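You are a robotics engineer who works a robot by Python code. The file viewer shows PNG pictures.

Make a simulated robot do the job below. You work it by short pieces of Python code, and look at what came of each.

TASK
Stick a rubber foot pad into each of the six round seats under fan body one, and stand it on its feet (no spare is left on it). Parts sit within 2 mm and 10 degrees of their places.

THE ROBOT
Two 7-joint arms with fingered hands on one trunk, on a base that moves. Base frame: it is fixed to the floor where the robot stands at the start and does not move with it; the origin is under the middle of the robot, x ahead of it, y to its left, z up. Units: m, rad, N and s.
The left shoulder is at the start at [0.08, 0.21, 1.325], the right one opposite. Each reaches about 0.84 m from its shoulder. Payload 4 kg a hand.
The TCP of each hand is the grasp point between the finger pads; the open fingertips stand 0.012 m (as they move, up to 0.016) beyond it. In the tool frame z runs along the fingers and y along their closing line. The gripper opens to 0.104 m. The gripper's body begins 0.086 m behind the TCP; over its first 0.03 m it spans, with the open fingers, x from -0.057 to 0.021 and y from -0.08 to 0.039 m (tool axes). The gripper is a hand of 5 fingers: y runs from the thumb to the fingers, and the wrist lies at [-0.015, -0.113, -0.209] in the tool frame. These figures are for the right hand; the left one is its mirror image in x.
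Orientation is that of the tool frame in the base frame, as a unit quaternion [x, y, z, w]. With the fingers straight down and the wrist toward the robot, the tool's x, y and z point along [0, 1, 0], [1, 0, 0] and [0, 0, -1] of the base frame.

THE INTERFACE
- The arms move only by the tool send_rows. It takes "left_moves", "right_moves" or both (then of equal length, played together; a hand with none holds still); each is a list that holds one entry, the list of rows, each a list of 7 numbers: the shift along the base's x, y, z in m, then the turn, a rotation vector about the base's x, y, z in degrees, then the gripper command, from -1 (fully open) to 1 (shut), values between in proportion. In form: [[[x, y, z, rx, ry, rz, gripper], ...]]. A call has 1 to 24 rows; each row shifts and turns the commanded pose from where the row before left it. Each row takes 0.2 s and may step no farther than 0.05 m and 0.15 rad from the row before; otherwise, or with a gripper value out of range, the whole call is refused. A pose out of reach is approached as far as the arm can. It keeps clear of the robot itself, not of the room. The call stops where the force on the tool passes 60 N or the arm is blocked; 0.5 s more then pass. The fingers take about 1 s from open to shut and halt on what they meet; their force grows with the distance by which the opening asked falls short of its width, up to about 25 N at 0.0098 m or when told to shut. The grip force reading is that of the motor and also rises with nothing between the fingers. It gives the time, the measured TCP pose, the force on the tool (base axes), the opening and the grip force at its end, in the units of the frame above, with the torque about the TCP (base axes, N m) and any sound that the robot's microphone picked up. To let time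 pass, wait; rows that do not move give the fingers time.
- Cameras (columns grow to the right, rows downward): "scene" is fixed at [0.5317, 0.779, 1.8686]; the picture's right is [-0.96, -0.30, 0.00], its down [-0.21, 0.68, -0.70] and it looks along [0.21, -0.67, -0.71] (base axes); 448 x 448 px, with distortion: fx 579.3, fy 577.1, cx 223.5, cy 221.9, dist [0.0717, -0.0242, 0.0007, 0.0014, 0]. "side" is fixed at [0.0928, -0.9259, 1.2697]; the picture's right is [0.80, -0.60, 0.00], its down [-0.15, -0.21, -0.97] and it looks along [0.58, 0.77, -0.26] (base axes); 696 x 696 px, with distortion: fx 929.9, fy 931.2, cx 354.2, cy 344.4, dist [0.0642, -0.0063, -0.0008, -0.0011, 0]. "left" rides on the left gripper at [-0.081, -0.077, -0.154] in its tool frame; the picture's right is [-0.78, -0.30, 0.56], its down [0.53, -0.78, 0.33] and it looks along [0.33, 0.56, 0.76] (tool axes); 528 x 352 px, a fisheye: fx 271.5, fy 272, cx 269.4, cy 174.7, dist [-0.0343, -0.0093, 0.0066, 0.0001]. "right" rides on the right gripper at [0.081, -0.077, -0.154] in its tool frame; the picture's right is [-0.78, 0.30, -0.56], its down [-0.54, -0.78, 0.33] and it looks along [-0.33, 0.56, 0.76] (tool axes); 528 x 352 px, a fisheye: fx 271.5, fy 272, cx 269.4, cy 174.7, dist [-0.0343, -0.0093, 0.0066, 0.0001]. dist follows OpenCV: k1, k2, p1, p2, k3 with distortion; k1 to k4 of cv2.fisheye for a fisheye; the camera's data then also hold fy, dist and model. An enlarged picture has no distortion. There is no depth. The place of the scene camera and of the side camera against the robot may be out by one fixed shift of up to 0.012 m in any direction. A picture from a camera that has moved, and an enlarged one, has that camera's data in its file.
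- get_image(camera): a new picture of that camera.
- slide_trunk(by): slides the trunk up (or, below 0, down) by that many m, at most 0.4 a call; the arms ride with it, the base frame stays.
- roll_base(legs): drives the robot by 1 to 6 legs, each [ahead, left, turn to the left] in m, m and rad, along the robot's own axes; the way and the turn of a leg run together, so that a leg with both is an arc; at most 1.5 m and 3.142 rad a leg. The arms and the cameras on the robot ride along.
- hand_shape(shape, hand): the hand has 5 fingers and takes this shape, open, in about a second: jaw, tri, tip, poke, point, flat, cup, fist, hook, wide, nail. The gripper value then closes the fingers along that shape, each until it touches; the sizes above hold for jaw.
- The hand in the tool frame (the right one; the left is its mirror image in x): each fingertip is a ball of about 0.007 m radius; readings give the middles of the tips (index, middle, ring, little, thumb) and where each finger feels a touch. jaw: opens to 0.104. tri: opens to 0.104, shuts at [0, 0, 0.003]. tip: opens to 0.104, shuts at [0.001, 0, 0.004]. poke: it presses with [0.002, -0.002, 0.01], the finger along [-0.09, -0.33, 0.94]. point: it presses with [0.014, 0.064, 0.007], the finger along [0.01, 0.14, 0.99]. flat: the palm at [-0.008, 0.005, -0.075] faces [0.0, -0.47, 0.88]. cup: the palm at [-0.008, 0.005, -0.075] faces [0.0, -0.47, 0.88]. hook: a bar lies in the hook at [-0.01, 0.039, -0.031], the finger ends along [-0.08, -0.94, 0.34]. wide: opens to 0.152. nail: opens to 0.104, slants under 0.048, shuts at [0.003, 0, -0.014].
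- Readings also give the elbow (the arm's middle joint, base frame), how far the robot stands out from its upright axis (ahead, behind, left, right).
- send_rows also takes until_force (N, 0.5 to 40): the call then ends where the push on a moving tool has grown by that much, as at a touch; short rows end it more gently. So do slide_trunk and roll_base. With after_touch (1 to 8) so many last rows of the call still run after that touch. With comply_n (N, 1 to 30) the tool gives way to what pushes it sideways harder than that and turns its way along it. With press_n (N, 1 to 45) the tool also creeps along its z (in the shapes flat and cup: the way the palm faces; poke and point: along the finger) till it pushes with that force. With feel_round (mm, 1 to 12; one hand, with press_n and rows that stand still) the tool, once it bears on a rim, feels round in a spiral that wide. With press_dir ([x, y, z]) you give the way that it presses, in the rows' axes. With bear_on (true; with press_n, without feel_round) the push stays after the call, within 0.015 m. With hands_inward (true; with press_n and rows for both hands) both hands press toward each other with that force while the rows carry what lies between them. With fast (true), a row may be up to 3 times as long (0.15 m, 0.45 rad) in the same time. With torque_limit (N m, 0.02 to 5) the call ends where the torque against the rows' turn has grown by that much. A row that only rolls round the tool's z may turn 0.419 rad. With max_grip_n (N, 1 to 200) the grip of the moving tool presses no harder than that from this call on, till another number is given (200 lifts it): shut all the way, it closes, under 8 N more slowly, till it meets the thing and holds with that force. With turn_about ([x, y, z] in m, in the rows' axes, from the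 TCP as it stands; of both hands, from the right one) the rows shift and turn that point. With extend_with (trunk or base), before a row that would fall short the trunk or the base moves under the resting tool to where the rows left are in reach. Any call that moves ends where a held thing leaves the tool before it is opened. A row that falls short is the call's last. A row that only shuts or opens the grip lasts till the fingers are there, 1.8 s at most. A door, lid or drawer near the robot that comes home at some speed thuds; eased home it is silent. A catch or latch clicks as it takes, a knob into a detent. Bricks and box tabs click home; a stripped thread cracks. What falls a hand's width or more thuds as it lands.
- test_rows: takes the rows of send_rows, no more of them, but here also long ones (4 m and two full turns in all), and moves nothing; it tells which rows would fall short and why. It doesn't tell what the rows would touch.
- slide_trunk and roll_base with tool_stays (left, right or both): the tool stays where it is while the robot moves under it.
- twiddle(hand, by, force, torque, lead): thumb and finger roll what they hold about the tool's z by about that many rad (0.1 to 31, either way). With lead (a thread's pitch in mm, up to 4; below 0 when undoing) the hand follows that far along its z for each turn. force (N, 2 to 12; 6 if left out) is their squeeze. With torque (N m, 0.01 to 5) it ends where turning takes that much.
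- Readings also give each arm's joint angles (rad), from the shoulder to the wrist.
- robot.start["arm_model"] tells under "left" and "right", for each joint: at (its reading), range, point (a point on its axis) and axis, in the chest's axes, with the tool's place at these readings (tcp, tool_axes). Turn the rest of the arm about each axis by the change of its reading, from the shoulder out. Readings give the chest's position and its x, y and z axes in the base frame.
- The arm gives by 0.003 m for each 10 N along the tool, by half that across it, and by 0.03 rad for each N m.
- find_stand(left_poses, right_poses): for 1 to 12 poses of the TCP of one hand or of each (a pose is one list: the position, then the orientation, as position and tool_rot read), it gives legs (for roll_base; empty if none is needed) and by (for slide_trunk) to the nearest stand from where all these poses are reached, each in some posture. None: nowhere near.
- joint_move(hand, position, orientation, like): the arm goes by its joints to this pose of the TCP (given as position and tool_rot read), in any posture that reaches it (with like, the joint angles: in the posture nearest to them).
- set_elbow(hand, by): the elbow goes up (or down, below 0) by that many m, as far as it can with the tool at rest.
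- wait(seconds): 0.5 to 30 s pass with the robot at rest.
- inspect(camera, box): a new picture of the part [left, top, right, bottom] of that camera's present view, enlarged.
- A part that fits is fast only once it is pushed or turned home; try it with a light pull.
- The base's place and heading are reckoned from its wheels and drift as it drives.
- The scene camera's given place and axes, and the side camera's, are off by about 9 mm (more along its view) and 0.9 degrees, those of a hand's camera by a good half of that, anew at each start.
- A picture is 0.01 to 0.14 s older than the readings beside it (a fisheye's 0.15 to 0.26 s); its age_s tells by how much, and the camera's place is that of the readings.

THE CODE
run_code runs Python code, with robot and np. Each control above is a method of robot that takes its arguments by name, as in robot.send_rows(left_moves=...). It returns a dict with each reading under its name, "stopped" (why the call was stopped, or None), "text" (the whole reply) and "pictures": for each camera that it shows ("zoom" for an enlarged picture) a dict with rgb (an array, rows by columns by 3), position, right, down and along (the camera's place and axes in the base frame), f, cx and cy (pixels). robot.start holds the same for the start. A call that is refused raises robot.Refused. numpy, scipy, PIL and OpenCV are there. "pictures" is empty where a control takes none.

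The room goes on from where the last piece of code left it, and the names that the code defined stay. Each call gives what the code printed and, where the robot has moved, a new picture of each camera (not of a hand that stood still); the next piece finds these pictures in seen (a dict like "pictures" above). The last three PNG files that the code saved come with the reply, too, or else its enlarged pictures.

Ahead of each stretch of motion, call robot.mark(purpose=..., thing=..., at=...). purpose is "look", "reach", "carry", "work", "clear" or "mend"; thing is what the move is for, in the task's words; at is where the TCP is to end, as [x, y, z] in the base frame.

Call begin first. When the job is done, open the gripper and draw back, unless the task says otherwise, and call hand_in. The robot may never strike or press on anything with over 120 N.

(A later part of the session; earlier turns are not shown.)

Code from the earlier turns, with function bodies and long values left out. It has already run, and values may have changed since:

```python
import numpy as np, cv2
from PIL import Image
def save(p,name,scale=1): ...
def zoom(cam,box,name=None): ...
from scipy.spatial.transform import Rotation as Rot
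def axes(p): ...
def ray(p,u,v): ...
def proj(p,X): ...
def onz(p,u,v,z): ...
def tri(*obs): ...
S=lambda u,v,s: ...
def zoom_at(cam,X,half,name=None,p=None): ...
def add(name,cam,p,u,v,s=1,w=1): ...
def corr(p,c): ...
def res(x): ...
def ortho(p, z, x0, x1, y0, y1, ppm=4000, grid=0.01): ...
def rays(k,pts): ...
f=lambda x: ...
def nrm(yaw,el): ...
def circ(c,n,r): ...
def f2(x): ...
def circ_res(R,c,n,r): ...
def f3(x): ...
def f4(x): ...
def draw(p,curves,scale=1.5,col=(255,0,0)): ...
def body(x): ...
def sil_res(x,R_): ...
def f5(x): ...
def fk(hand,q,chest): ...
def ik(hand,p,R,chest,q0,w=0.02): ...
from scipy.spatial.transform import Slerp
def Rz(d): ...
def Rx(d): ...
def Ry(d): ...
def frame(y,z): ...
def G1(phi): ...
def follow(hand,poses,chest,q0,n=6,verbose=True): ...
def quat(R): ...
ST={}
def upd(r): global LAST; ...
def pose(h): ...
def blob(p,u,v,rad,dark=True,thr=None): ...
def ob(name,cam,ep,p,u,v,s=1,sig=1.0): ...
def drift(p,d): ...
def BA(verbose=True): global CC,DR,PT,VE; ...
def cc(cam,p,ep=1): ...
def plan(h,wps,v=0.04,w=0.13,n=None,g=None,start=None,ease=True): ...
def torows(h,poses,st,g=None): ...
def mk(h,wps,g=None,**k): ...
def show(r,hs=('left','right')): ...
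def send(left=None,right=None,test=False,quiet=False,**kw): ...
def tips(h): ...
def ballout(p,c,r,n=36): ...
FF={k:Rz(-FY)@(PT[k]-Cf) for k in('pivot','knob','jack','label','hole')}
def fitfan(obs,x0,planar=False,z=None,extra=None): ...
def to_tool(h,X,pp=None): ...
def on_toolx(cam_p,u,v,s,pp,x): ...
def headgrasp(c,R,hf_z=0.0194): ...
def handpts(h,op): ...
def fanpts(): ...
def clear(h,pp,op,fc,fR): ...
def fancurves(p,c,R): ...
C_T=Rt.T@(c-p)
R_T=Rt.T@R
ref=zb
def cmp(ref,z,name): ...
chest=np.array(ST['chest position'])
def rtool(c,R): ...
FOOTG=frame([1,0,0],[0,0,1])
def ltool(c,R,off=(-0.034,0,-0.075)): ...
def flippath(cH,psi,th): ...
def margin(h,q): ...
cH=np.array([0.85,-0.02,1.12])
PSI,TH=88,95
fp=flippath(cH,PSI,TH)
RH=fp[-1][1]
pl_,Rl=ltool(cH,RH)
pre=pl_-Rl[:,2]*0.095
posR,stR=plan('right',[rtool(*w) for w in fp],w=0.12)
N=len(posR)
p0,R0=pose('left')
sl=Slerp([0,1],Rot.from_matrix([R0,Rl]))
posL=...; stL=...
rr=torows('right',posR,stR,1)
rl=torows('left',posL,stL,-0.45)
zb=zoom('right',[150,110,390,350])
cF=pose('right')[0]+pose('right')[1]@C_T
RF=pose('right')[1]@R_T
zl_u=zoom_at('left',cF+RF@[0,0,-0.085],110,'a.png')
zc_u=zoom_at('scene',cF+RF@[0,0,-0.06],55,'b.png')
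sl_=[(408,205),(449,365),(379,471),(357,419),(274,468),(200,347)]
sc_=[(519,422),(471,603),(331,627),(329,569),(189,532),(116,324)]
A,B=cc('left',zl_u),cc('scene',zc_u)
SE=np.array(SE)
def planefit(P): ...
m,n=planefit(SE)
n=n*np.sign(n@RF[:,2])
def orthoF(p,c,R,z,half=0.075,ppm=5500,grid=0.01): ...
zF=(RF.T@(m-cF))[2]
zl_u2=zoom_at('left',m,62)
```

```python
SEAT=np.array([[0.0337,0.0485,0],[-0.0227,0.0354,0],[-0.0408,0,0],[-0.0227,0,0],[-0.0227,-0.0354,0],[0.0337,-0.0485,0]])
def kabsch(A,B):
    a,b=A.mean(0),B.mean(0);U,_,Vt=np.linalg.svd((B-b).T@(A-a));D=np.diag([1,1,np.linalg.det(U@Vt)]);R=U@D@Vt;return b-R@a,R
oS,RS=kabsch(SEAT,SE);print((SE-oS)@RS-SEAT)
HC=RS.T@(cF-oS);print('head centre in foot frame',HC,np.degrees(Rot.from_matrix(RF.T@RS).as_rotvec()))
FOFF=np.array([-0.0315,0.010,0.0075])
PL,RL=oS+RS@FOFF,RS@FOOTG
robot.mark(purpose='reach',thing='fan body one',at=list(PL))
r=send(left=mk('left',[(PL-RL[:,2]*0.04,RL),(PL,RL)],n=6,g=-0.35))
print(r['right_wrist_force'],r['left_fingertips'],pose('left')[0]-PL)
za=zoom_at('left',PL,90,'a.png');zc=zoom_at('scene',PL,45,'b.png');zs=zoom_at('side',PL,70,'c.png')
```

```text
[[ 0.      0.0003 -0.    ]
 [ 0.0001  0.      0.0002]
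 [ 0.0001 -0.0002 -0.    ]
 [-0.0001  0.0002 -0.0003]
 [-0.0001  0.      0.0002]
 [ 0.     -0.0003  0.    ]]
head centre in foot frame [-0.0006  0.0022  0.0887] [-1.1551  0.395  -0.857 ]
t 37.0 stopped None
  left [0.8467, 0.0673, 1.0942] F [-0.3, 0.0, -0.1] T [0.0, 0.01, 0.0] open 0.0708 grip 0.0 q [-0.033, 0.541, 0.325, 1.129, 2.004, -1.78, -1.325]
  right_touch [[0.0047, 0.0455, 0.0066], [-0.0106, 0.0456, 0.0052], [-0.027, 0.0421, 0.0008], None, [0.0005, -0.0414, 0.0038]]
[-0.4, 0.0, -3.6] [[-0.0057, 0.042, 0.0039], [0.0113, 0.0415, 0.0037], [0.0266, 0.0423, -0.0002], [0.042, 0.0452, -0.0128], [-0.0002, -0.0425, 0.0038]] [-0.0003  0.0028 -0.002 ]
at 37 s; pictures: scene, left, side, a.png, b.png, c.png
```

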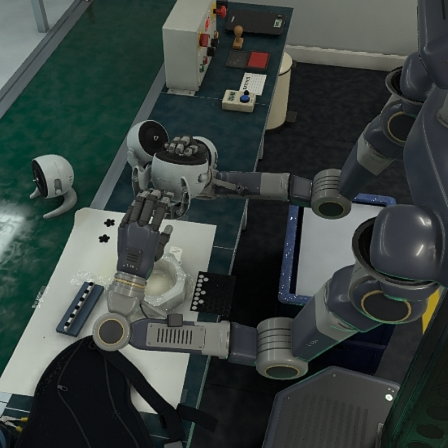

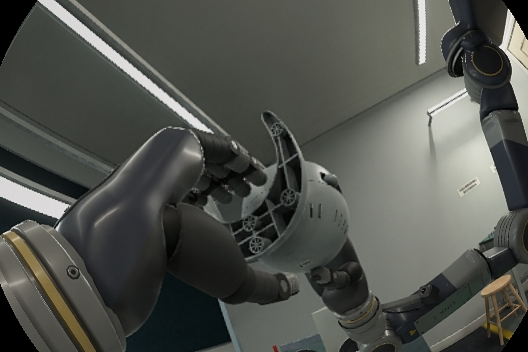

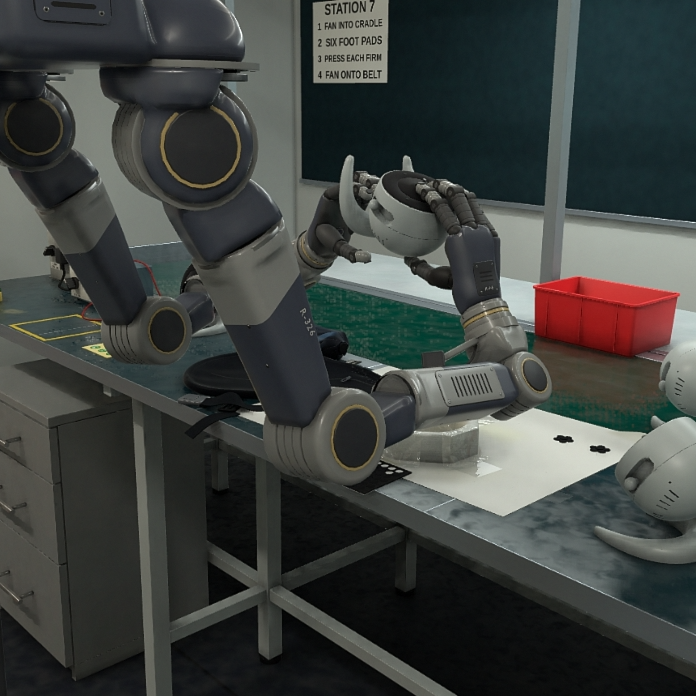

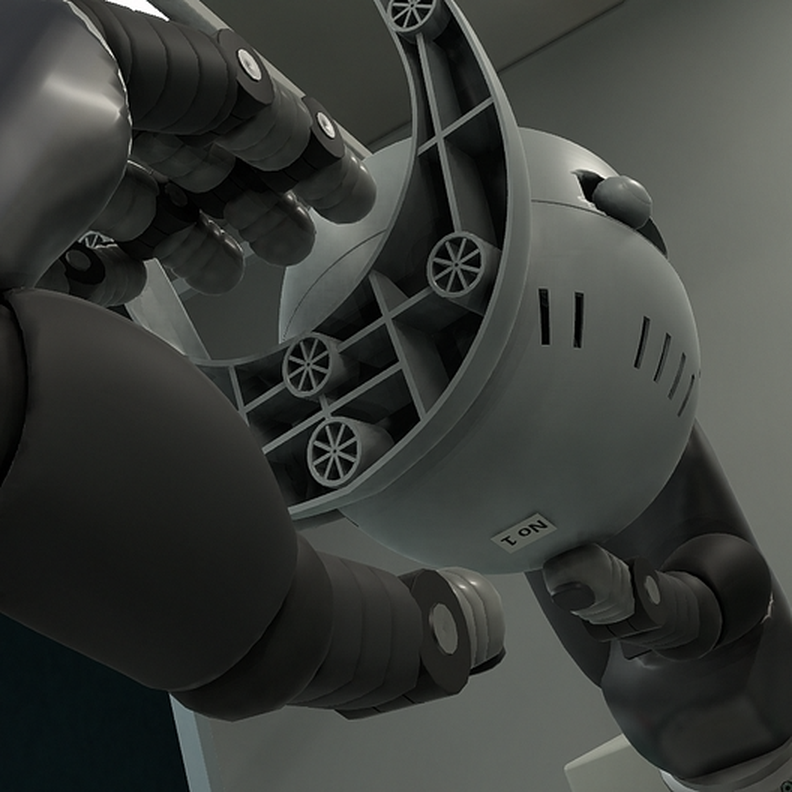

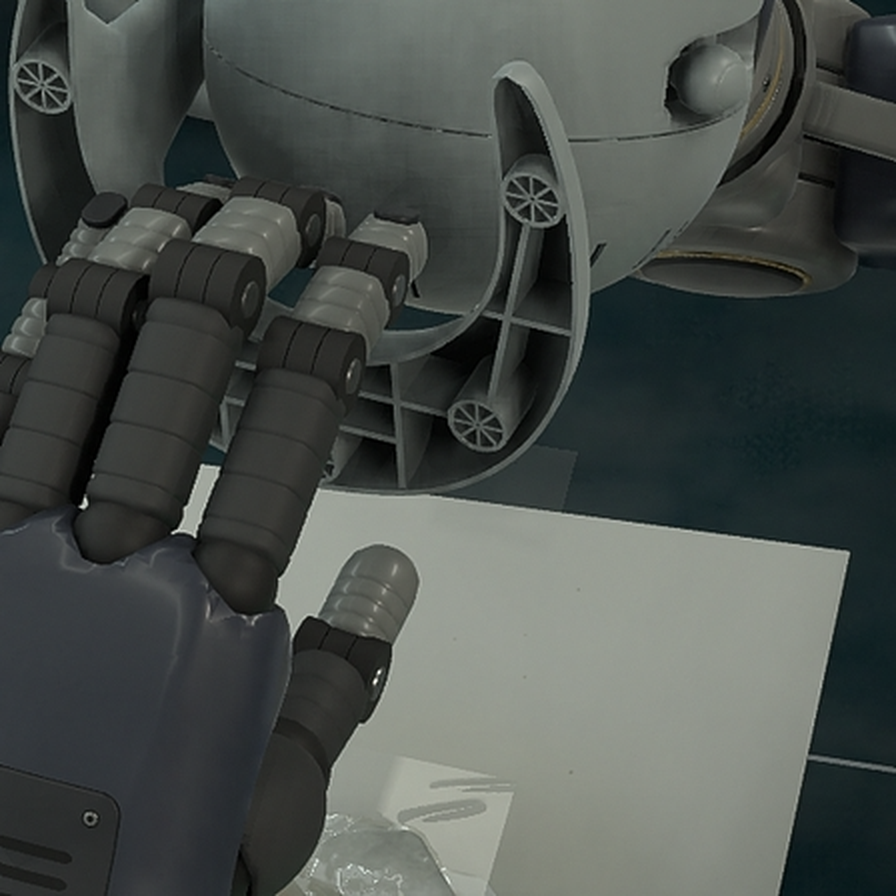

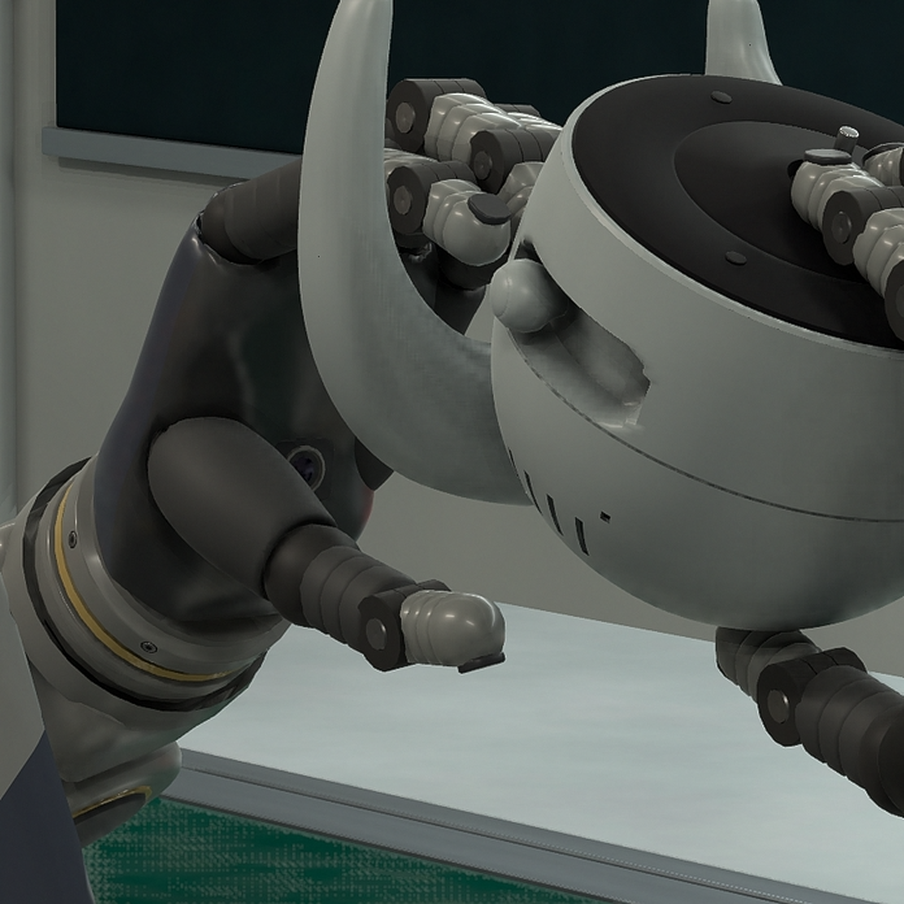

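```python
tl=tips('left')
print((proj(cc('side',zs),tl[[0,4]])+.5)*1.3,(proj(cc('scene',zc),tl[[0,4]])+.5)*2,(proj(cc('left',za),tl[[0,1,4]])+.5)*1.5,(proj(cc('left',za),SE[:4])+.5)*1.5)
d=PL-pose('left')[0]
r=send(left=[[*d,0,0,0,0.0],[0,0,0,0,0,0,1.0]]);print(r['right_wrist_force'],r['right_ft_torque'],r['left_fingertips'],pose('left')[0]-PL)
za=zoom_at('left',PL,90,'a.png');zs=zoom_at('side',PL,70,'c.png')
```

```text
[[475.1345 236.4323]
 [466.4356 636.1693]] [[393.035  249.3511]
 [386.4359 583.7422]] [[351.2104 181.4833]
 [289.1691 226.1469]
 [469.5014 609.1186]] [[415.8576 -18.3133]
 [455.5588 243.9246]
 [327.6277 429.8291]
 [303.2577 340.7705]]
t 39.1 stopped None
  left [0.8469, 0.0625, 1.0975] F [0.6, 0.4, -0.3] T [-0.07, -0.08, 0.14] open 0.0269 grip 25.0 q [-0.042, 0.541, 0.325, 1.136, 2.004, -1.768, -1.325]
  left_touch [[-0.0086, 0.0168, 0.0016], [0.01, 0.0122, 0.003], [0.0292, 0.0162, -0.0008], [0.0459, 0.0175, -0.0047], [0.0004, -0.0177, 0.0009]]
  right_touch [[0.0057, 0.0456, 0.0061], [-0.0115, 0.0462, 0.0047], [-0.026, 0.0429, 0.0006], None, [-0.0005, -0.0414, 0.0041]]
[-0.9, -0.4, -4.0] [-0.01, 0.11, -0.03] [[-0.0064, 0.0207, 0.0035], [0.0112, 0.017, 0.0047], [0.0284, 0.0212, -0.0005], [0.0415, 0.0185, -0.0122], [-0.0007, -0.0227, 0.0031]] [-0.0001 -0.002   0.0013]
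at 39 s; pictures: scene, left, side, a.png, c.png
```

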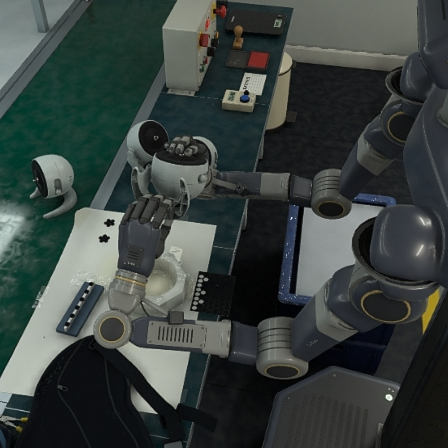

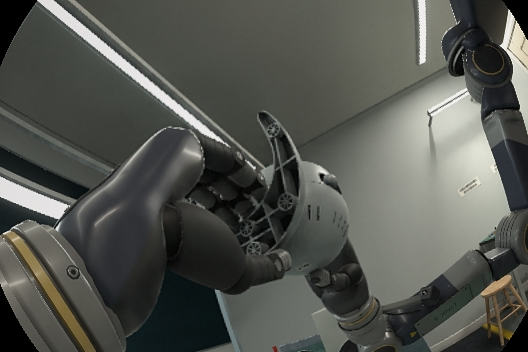

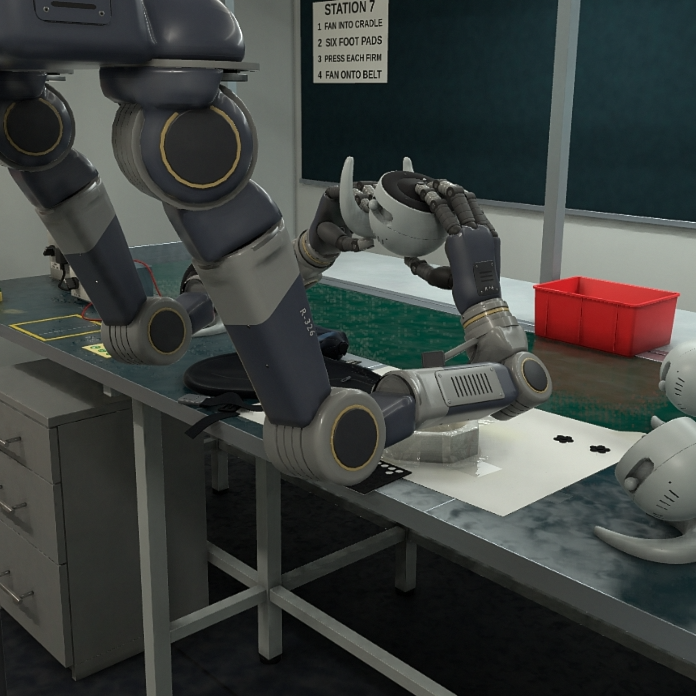

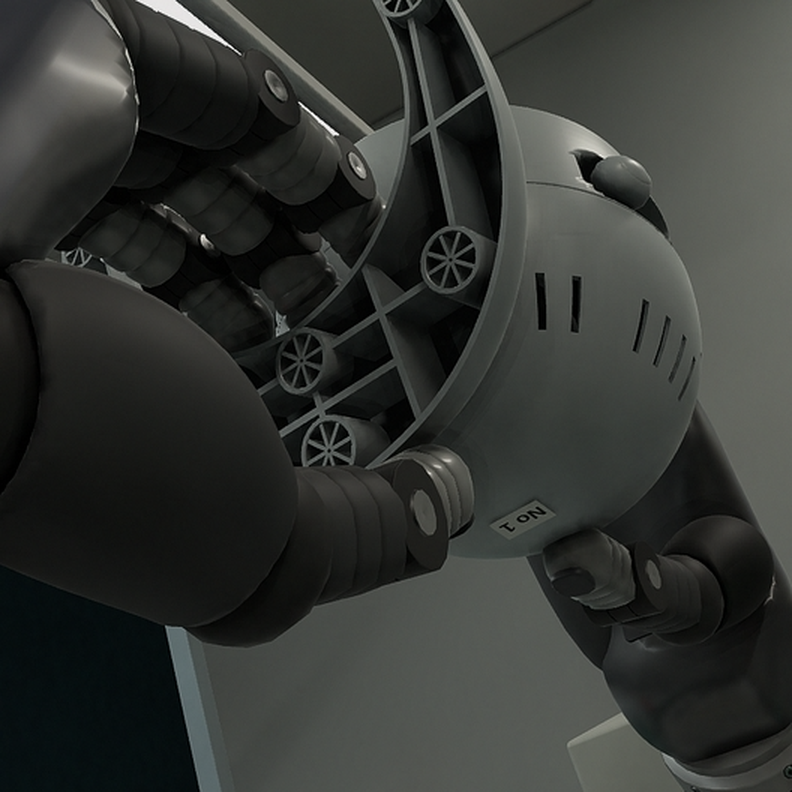

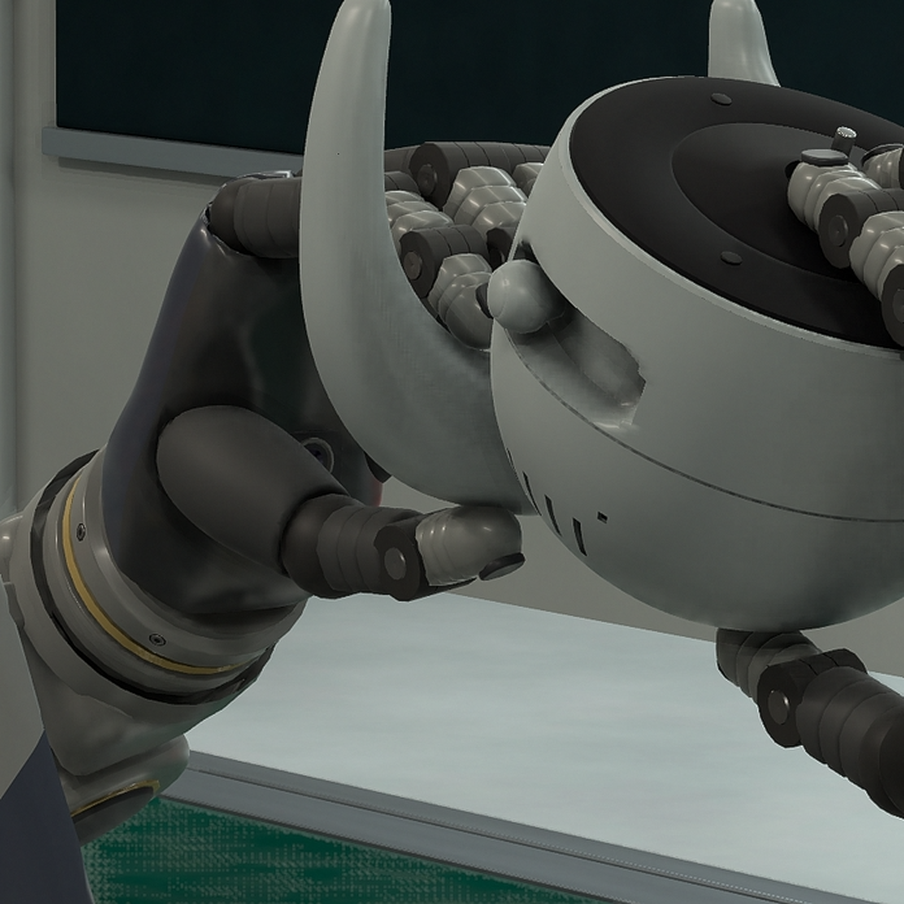

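```python
refL=za;HAND_R=pose('right');HAND_L=pose('left')
robot.mark(purpose='clear',thing='fan body one',at=[0.80,-0.22,1.02])
r=send(right=[[0,0,0,0,0,0,-0.45],[0,0,0,0,0,0,-0.45],[0,0,0,0,0,0,-0.45]]);show(r,['left']);print(r['left_mean force'],r['right_mean force'])
za=zoom_at('left',PL,90,'a.png');cmp(refL,za,'b.png')
```

```text
t 41.0 stopped None
  right [0.8523, -0.0351, 1.1049] F [1.4, -1.4, -3.1] T [-0.15, -0.06, -0.03] open 0.11 grip 0.0 q [0.209, 0.492, -0.382, 0.99, 2.7, -1.595, -1.766]
  left_touch [[-0.0113, 0.0241, -0.0251], [0.0127, 0.0056, -0.0024], [0.0288, 0.0169, 0.001], None, [-0.0008, -0.0121, -0.0053]]
  right_touch [None, None, None, None, [0.0021, -0.06, 0.0024]]
t 41.0 stopped None
  left [0.8457, 0.0638, 1.0974] F [-0.2, 1.2, 1.0] T [-0.04, 0.01, -0.14] open 0.0181 grip 18.5 q [-0.04, 0.543, 0.323, 1.134, 2.005, -1.772, -1.323]
  left_touch [[-0.0113, 0.0241, -0.0251], [0.0127, 0.0056, -0.0024], [0.0288, 0.0169, 0.001], None, [-0.0008, -0.0121, -0.0053]]
  right_touch [None, None, None, None, [0.0021, -0.06, 0.0024]]
[0.03, -0.13, -0.01] [-0.07, 0.01, -2.69]
at 41 s; pictures: scene, right, left, side, a.png, b.png
```

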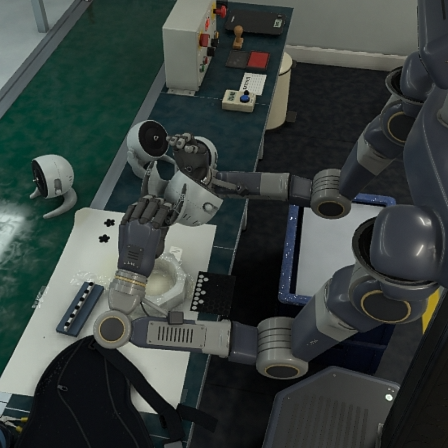

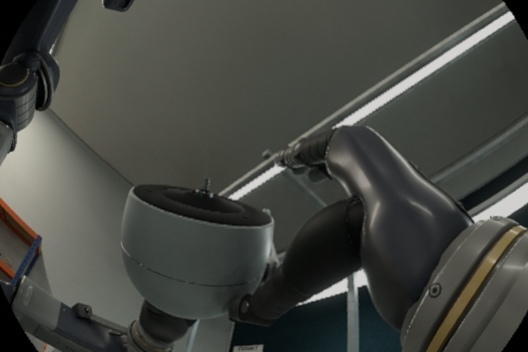

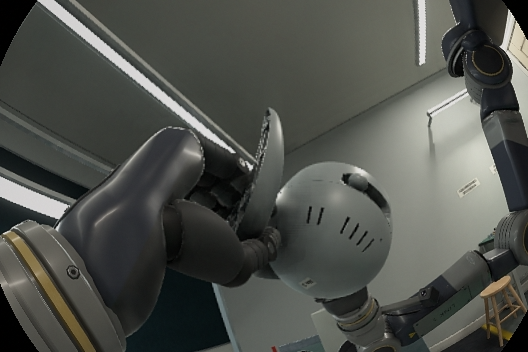

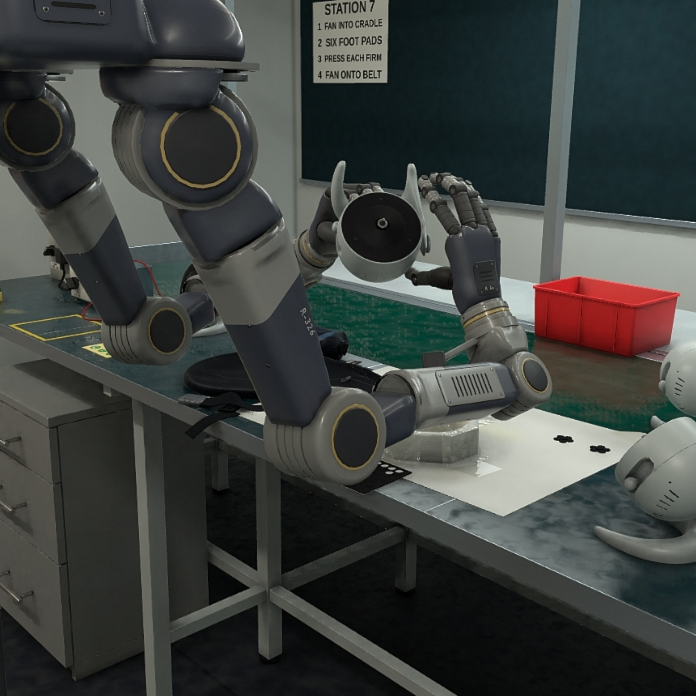

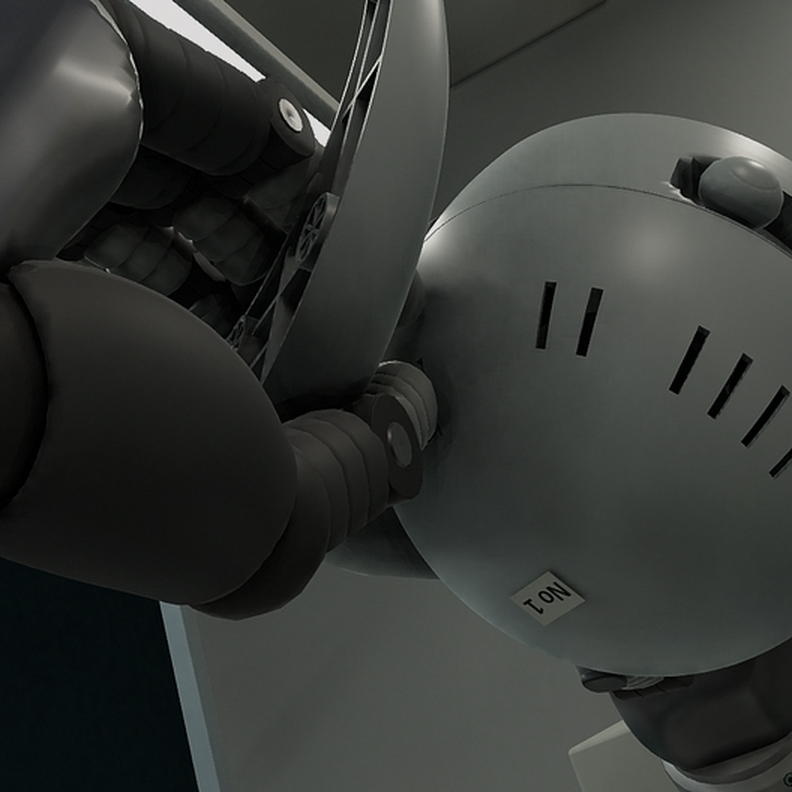

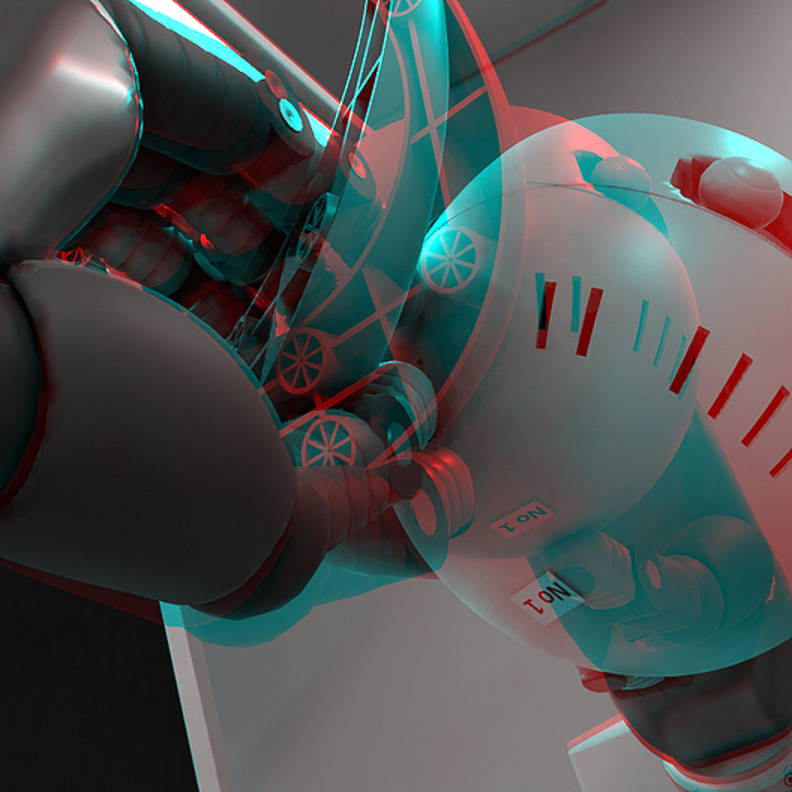

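```python
zs=zoom('side',[310,145,470,305],'a.png');zc=zoom('scene',[115,125,240,250],'b.png');zb=zoom('right',[110,130,330,350],'c.png')
print(r['text'])
```

```text
clock: 41.0
left_position: [0.8457, 0.0638, 1.0974]
left_tool_rot: [0.735, -0.014, -0.026, 0.677]
left_wrist_force: [-0.2, 1.2, 1.0]
left_mean force: [0.03, -0.13, -0.01]
left_ft_torque: [-0.04, 0.01, -0.14]
left_opening: 0.0181
left_grip_force: 18.5
left_shape: jaw
left_fingertips: [[-0.0063, 0.0119, 0.0022], [0.01, 0.0091, 0.0016], [0.0274, 0.0183, 0.0003], [0.0412, 0.0144, -0.0118], [-0.0002, -0.0094, 0.0004]]
left_touch: [[-0.0113, 0.0241, -0.0251], [0.0127, 0.0056, -0.0024], [0.0288, 0.0169, 0.001], -, [-0.0008, -0.0121, -0.0053]]
left_joint angles: [-0.04, 0.543, 0.323, 1.134, 2.005, -1.772, -1.323]
left_elbow: [0.5797, 0.2047, 0.9609]
right_position: [0.8523, -0.0351, 1.1049]
right_tool_rot: [0.005, 0.594, 0.804, 0.019]
right_wrist_force: [1.4, -1.4, -3.1]
right_mean force: [-0.07, 0.01, -2.69]
right_ft_torque: [-0.15, -0.06, -0.03]
right_opening: 0.11
right_grip_force: 0.0
right_shape: wide
right_fingertips: [[0.006, 0.0586, 0.0039], [-0.011, 0.0625, 0.0021], [-0.0263, 0.0632, -0.0018], [-0.0436, 0.0603, -0.021], [-0.0013, -0.063, -0.001]]
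right_touch: [-, -, -, -, [0.0021, -0.06, 0.0024]]
right_joint angles: [0.209, 0.492, -0.382, 0.99, 2.7, -1.595, -1.766]
right_elbow: [0.5592, -0.2357, 0.9529]
right joints allow a turn about the tool's z of: [4.712, -0.698]
trunk travel left (down, up): [-0.6, 0.24]
robot x, y, heading: [0.3637, 0.0036, -0.001]
stands out: [0.551, 0.27, 0.328, 0.299]
chest position: [0.3664, 0.0062, 1.2255]
chest axes: [[1.0, -0.0044, -0.003], [0.0044, 1.0, 0.0], [0.003, 0.0, 1.0]]
at 41 s; pictures: a.png, b.png, c.png
```

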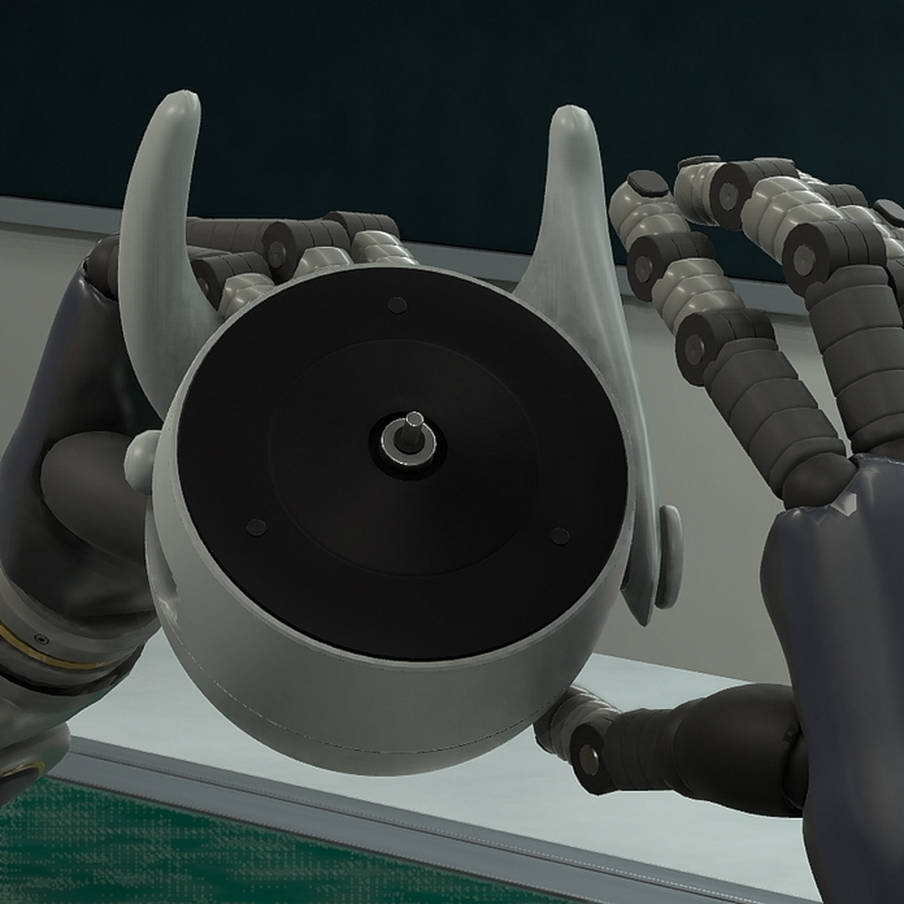

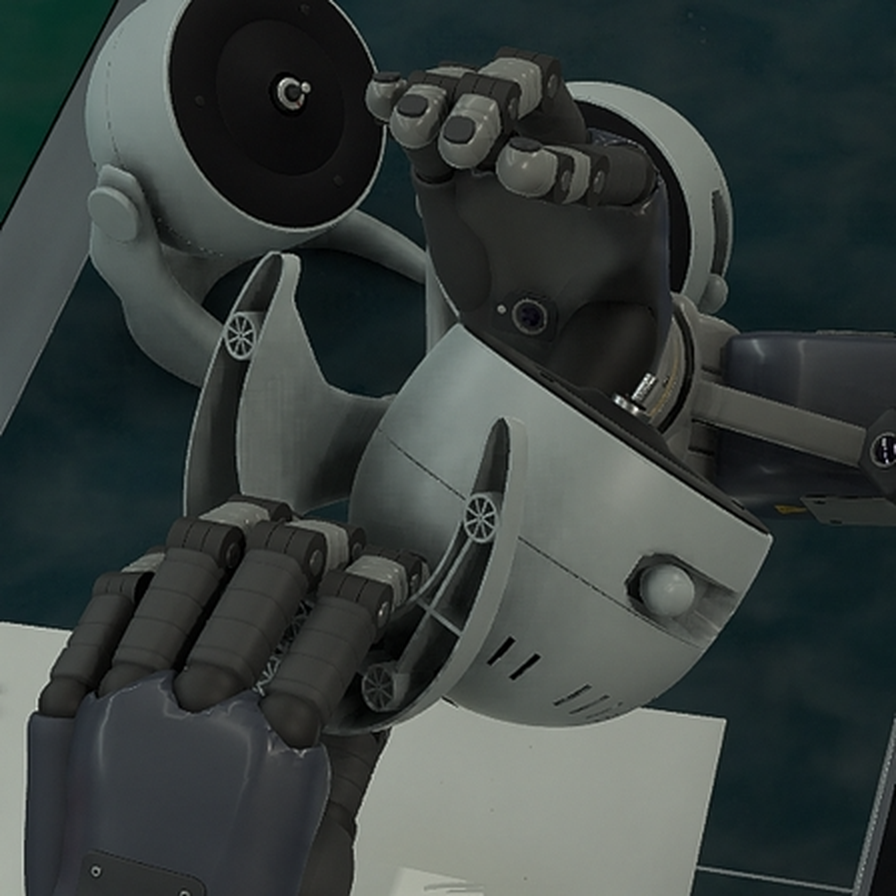

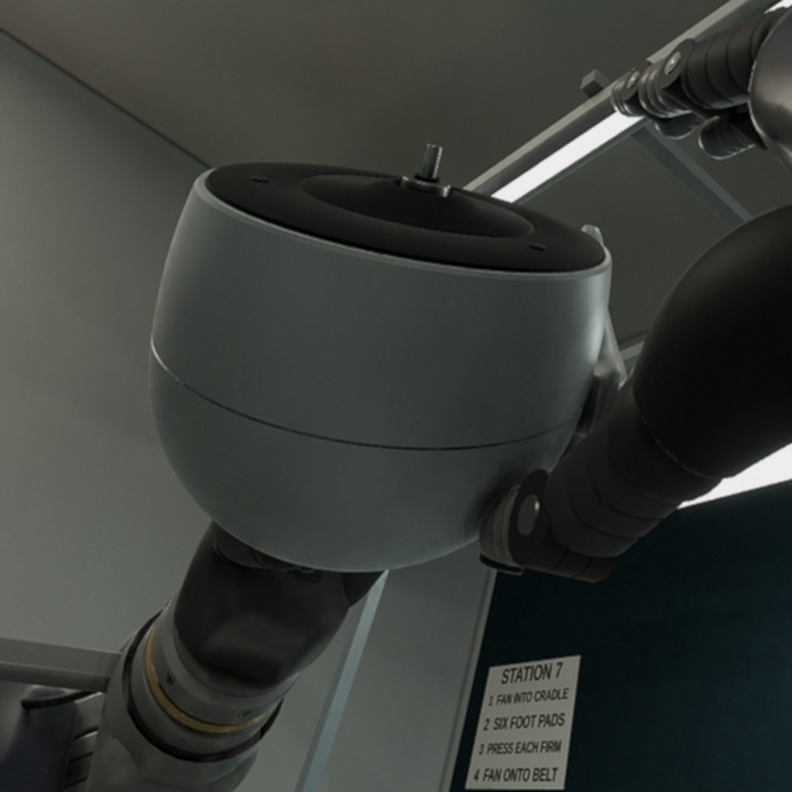

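```python
# express seats in the fan frame
RFS=RF.T@RS;oFS=RF.T@(oS-cF)
RFS=Rz(-0.4);oFS=np.array([0.0,-0.003,-0.0885])
for i in range(6): FF[f's{i}']=oFS+RFS@SEAT[i]
FF['tipL']=np.array([0.063,0.040,-0.083]);FF['tipR']=np.array([0.063,-0.049,-0.083])
a,c_,b,l=cc('side',zs),cc('scene',zc),cc('right',zb),cc('left',za)
obs=[('shaft',a,414,419,1.3),('shaft',c_,650,378,2),('shaft',b,434,146,1.5),('s0',c_,481,517,2),('s5',c_,241,335,2),('s1',c_,381,686,2),('knob',c_,668,592,2),('knob',l,741,191,1.5),('label',l,547,598,1.5),('s1',l,313,233,1.5),('pivot',a,676,557,1.3),('knob',a,148,462,1.3)]
c,R=fitfan(obs,(cF+[-0.03,0,0],Rot.from_rotvec([0,0,-0.6]).as_matrix()@RF))
print(c,c-cF,'\n',R,np.degrees(Rot.from_matrix(R@RF.T).as_rotvec()))
for h in('left','right'):
    p,Rt=pose(h);print(h,'tips in fan\n',(tips(h)-c)@R,'\n tool axes in fan\n',R.T@Rt)
    for t in ST[h+'_touch']:
        if t is not None: print('touch',R.T@(p+Rt@np.array(t)-c),p+Rt@np.array(t))
```

```text
res mm [ 0.1 -0.1  0.1  2.  -0.7  1.5  1.2 -1.3  0.9 -0.3  0.5 -0.6 -0.1  1.3
 -1.5 -0.3  1.7 -1.6  1.1 -1.7  2.  -2.8  1.5  4.4  0.5  0.3  1.4  1.7
  0.4 -0.7 -0.4  0.3 -0.2  1.8 -1.3  0.1]
[0.8198 0.0071 1.0847] [-0.0306  0.0263 -0.0357] 
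 [[-0.2405 -0.8691 -0.4323]
 [-0.4284  0.4947 -0.7561]
 [ 0.871   0.0034 -0.4913]] [ 23.76    -6.6032 -27.0268]
left tips in fan
 [[-0.0065  0.0097 -0.0613]
 [-0.013  -0.0045 -0.0667]
 [-0.0093 -0.02   -0.0784]
 [-0.0205 -0.0268 -0.0918]
 [-0.0278  0.0061 -0.0558]] 
 tool axes in fan
 [[-0.2329  0.8997  0.3691]
 [-0.8952 -0.0501 -0.4428]
 [-0.3799 -0.4336  0.8171]]
touch [-0.0044  0.0256 -0.087 ] [0.8362 0.0874 1.1237]
touch [-0.0183 -0.005  -0.0695] [0.8586 0.065  1.1029]
touch [-0.0106 -0.0215 -0.0778] [0.8746 0.0598 1.1136]
touch [-0.0321  0.0093 -0.0591] [0.845  0.0701 1.0858]
right tips in fan
 [[ 0.085  -0.049  -0.0069]
 [ 0.0854 -0.0654 -0.0133]
 [ 0.0835 -0.0808 -0.0163]
 [ 0.0801 -0.1043 -0.0058]
 [-0.033  -0.0431  0.0232]] 
 tool axes in fan
 [[ 0.212   0.964  -0.1606]
 [ 0.8864 -0.1205  0.447 ]
 [ 0.4115 -0.2371 -0.88  ]]
touch [-0.03   -0.0389  0.0209] [ 0.8518 -0.0151  1.0482]
at 41 s; pictures: none, as the robot has not moved
```

```python
pL,RLn=pose('left');pR,RRn=pose('right')
CL=RLn.T@(c-pL);RLf=RLn.T@R
def ltool2(c,R): 
    Rt=R@RLf.T;return np.array(c)-Rt@CL,Rt
c0,R0f=c.copy(),R.copy()
psi0=np.degrees(np.arctan2(-R[0,1],R[1,1]));print(psi0)
def clear_detail(h,pp,op,fc,fR):
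    Hn=handpts(h,op);F=fanpts();A=pp[0]+Hn[:,:3]@pp[1].T;B=fc+F[:,:3]@fR.T
    D=np.linalg.norm(A[:,None]-B[None],axis=2)-Hn[:,3,None]-F[None,:,3];return D.min(1)
for psi in (60,75):
  Rend=Rz(psi)@Ry(-180);sl=Slerp([0,1],Rot.from_matrix([R0f,Rend]))
  for t in np.linspace(0,1,7):
    d=clear_detail('right',(pR,RRn),0.11,c0,sl(t).as_matrix())
    print(psi,round(t,2),'fingers',round(d[:16].min(),3),'thumb',np.round(d[16:20],3),'body',round(d[20:].min(),3))
Rend=Rz(60)@Ry(-180);sl=Slerp([0,1],Rot.from_matrix([R0f,Rend]))
follow('left',[('half',*ltool2(c0+[0.02,0,0],sl(.5).as_matrix())),('full',*ltool2(c0+[0.04,0,0.0],Rend)),('over',*ltool2([0.92,0.02,0.97],Rz(85)@Ry(-180))),('in',*ltool2([0.92,0.02,0.84],Rz(85)@Ry(-180)))],chest,ST['left_joint angles'])
```

```text
60.351459087728024
60 0.0 fingers 0.038 thumb [-0.006  0.001  0.018  0.032] body 0.051
60 0.17 fingers 0.036 thumb [-0.006  0.001  0.018  0.031] body 0.051
60 0.33 fingers 0.034 thumb [-0.006  0.001  0.015  0.03 ] body 0.051
60 0.5 fingers 0.024 thumb [-0.006  0.001  0.013  0.031] body 0.052
60 0.67 fingers 0.009 thumb [-0.006  0.     0.013  0.032] body 0.052
60 0.83 fingers -0.003 thumb [-0.006 -0.003  0.014  0.033] body 0.052
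60 1.0 fingers -0.013 thumb [-0.007 -0.005  0.015  0.034] body 0.052
75 0.0 fingers 0.038 thumb [-0.006  0.001  0.018  0.032] body 0.051
75 0.17 fingers 0.037 thumb [-0.006  0.001  0.017  0.031] body 0.051
75 0.33 fingers 0.035 thumb [-0.006  0.001  0.014  0.031] body 0.053
75 0.5 fingers 0.026 thumb [-0.006 -0.     0.013  0.033] body 0.055
75 0.67 fingers 0.014 thumb [-0.006 -0.003  0.016  0.036] body 0.056
75 0.83 fingers -0.001 thumb [-0.008 -0.004  0.019  0.036] body 0.057
75 1.0 fingers -0.014 thumb [-0.008  0.     0.019  0.036] body 0.057
l half       err 0.0000 margin 0.25 q [ 0.35  0.8  -0.35  1.24  1.97 -1.64 -1.34] elbow [0.63 0.29 1.  ] wrist [0.9  0.29 1.14]
l full       err 0.0000 margin 0.39 q [ 0.48  1.16 -0.77  1.36  1.91 -1.5  -1.3 ] elbow [0.68 0.35 1.09] wrist [0.88 0.23 1.27]
l over       err 0.0000 margin 0.58 q [ 0.64  0.88 -0.97  1.51  1.56 -1.09 -1.22] elbow [0.61 0.36 1.03] wrist [0.85 0.23 1.16]
l in         err 0.0000 margin 0.93 q [ 0.66  0.64 -1.03  1.32  1.56 -1.01 -1.59] elbow [0.57 0.33 0.98] wrist [0.85 0.23 1.03]
at 41 s; pictures: none, as the robot has not moved
```

```python
robot.mark(purpose='mend',thing='fan body one',at=list(ltool2([0.92,0.02,0.845],Rz(80)@Ry(-180))[0]))
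Rend=Rz(65)@Ry(-180);sl=Slerp([0,1],Rot.from_matrix([R0f,Rend]))
N=10;wt=np.ones(N);wt[0]=.5;wt[-1]=.5;ts=np.cumsum(wt)/wt.sum();sh=np.array([0.035,0,0])
posL=[ltool2(c0+sh*t,sl(0.6*t).as_matrix()) for t in ts];posR=[(pR+sh*t,RRn) for t in ts]
rl=torows('left',posL,(pL,RLn),1)+[[0]*6+[1]]*2;rr=torows('right',posR,(pR,RRn),-0.45)+[[0]*6+[-0.45]]*2
r=send(left=rl,right=rr);print(r['left_mean force'],r['right_mean force'],r['left_fingertips'])
refL=za;za=zoom('left',[194,150,374,330]);cmp(refL,za,'b.png');print(refL['cx'],za['cx'],refL['cy'],za['cy'])
zs=zoom('side',[320,145,500,325],'a.png');zc=zoom('scene',[100,125,225,250],'c.png')
```

```text
t 44.1 stopped None
  left [0.8716, 0.0468, 1.1326] F [-2.8, 0.4, -0.1] T [-0.08, 0.18, -0.22] open 0.015 grip 24.4 q [0.068, 0.824, 0.127, 1.285, 1.593, -1.824, -1.269]
  right [0.8868, -0.0343, 1.1054] F [3.8, -0.4, -3.4] T [-0.1, -0.24, -0.09] open 0.1087 grip 0.0 q [0.059, 0.62, -0.154, 0.78, 2.604, -1.686, -1.752]
  left_touch [[-0.0098, 0.0225, -0.0248], [0.0117, 0.0054, -0.0027], [0.0299, 0.0161, 0.0009], None, [-0.0031, -0.0132, -0.0045]]
  right_touch [None, None, None, None, [0.0035, -0.0589, 0.0038]]
[-3.11, -0.05, -0.88] [3.17, 0.06, -2.22] [[-0.0046, 0.0108, 0.0018], [0.0106, 0.0057, 0.0007], [0.0269, 0.0172, 0.0004], [0.0415, 0.011, -0.0122], [-0.0002, -0.0094, 0.0004]]
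261.8 216.6 107.7 64.9
at 44 s; pictures: scene, right, left, side, b.png, a.png, c.png
```

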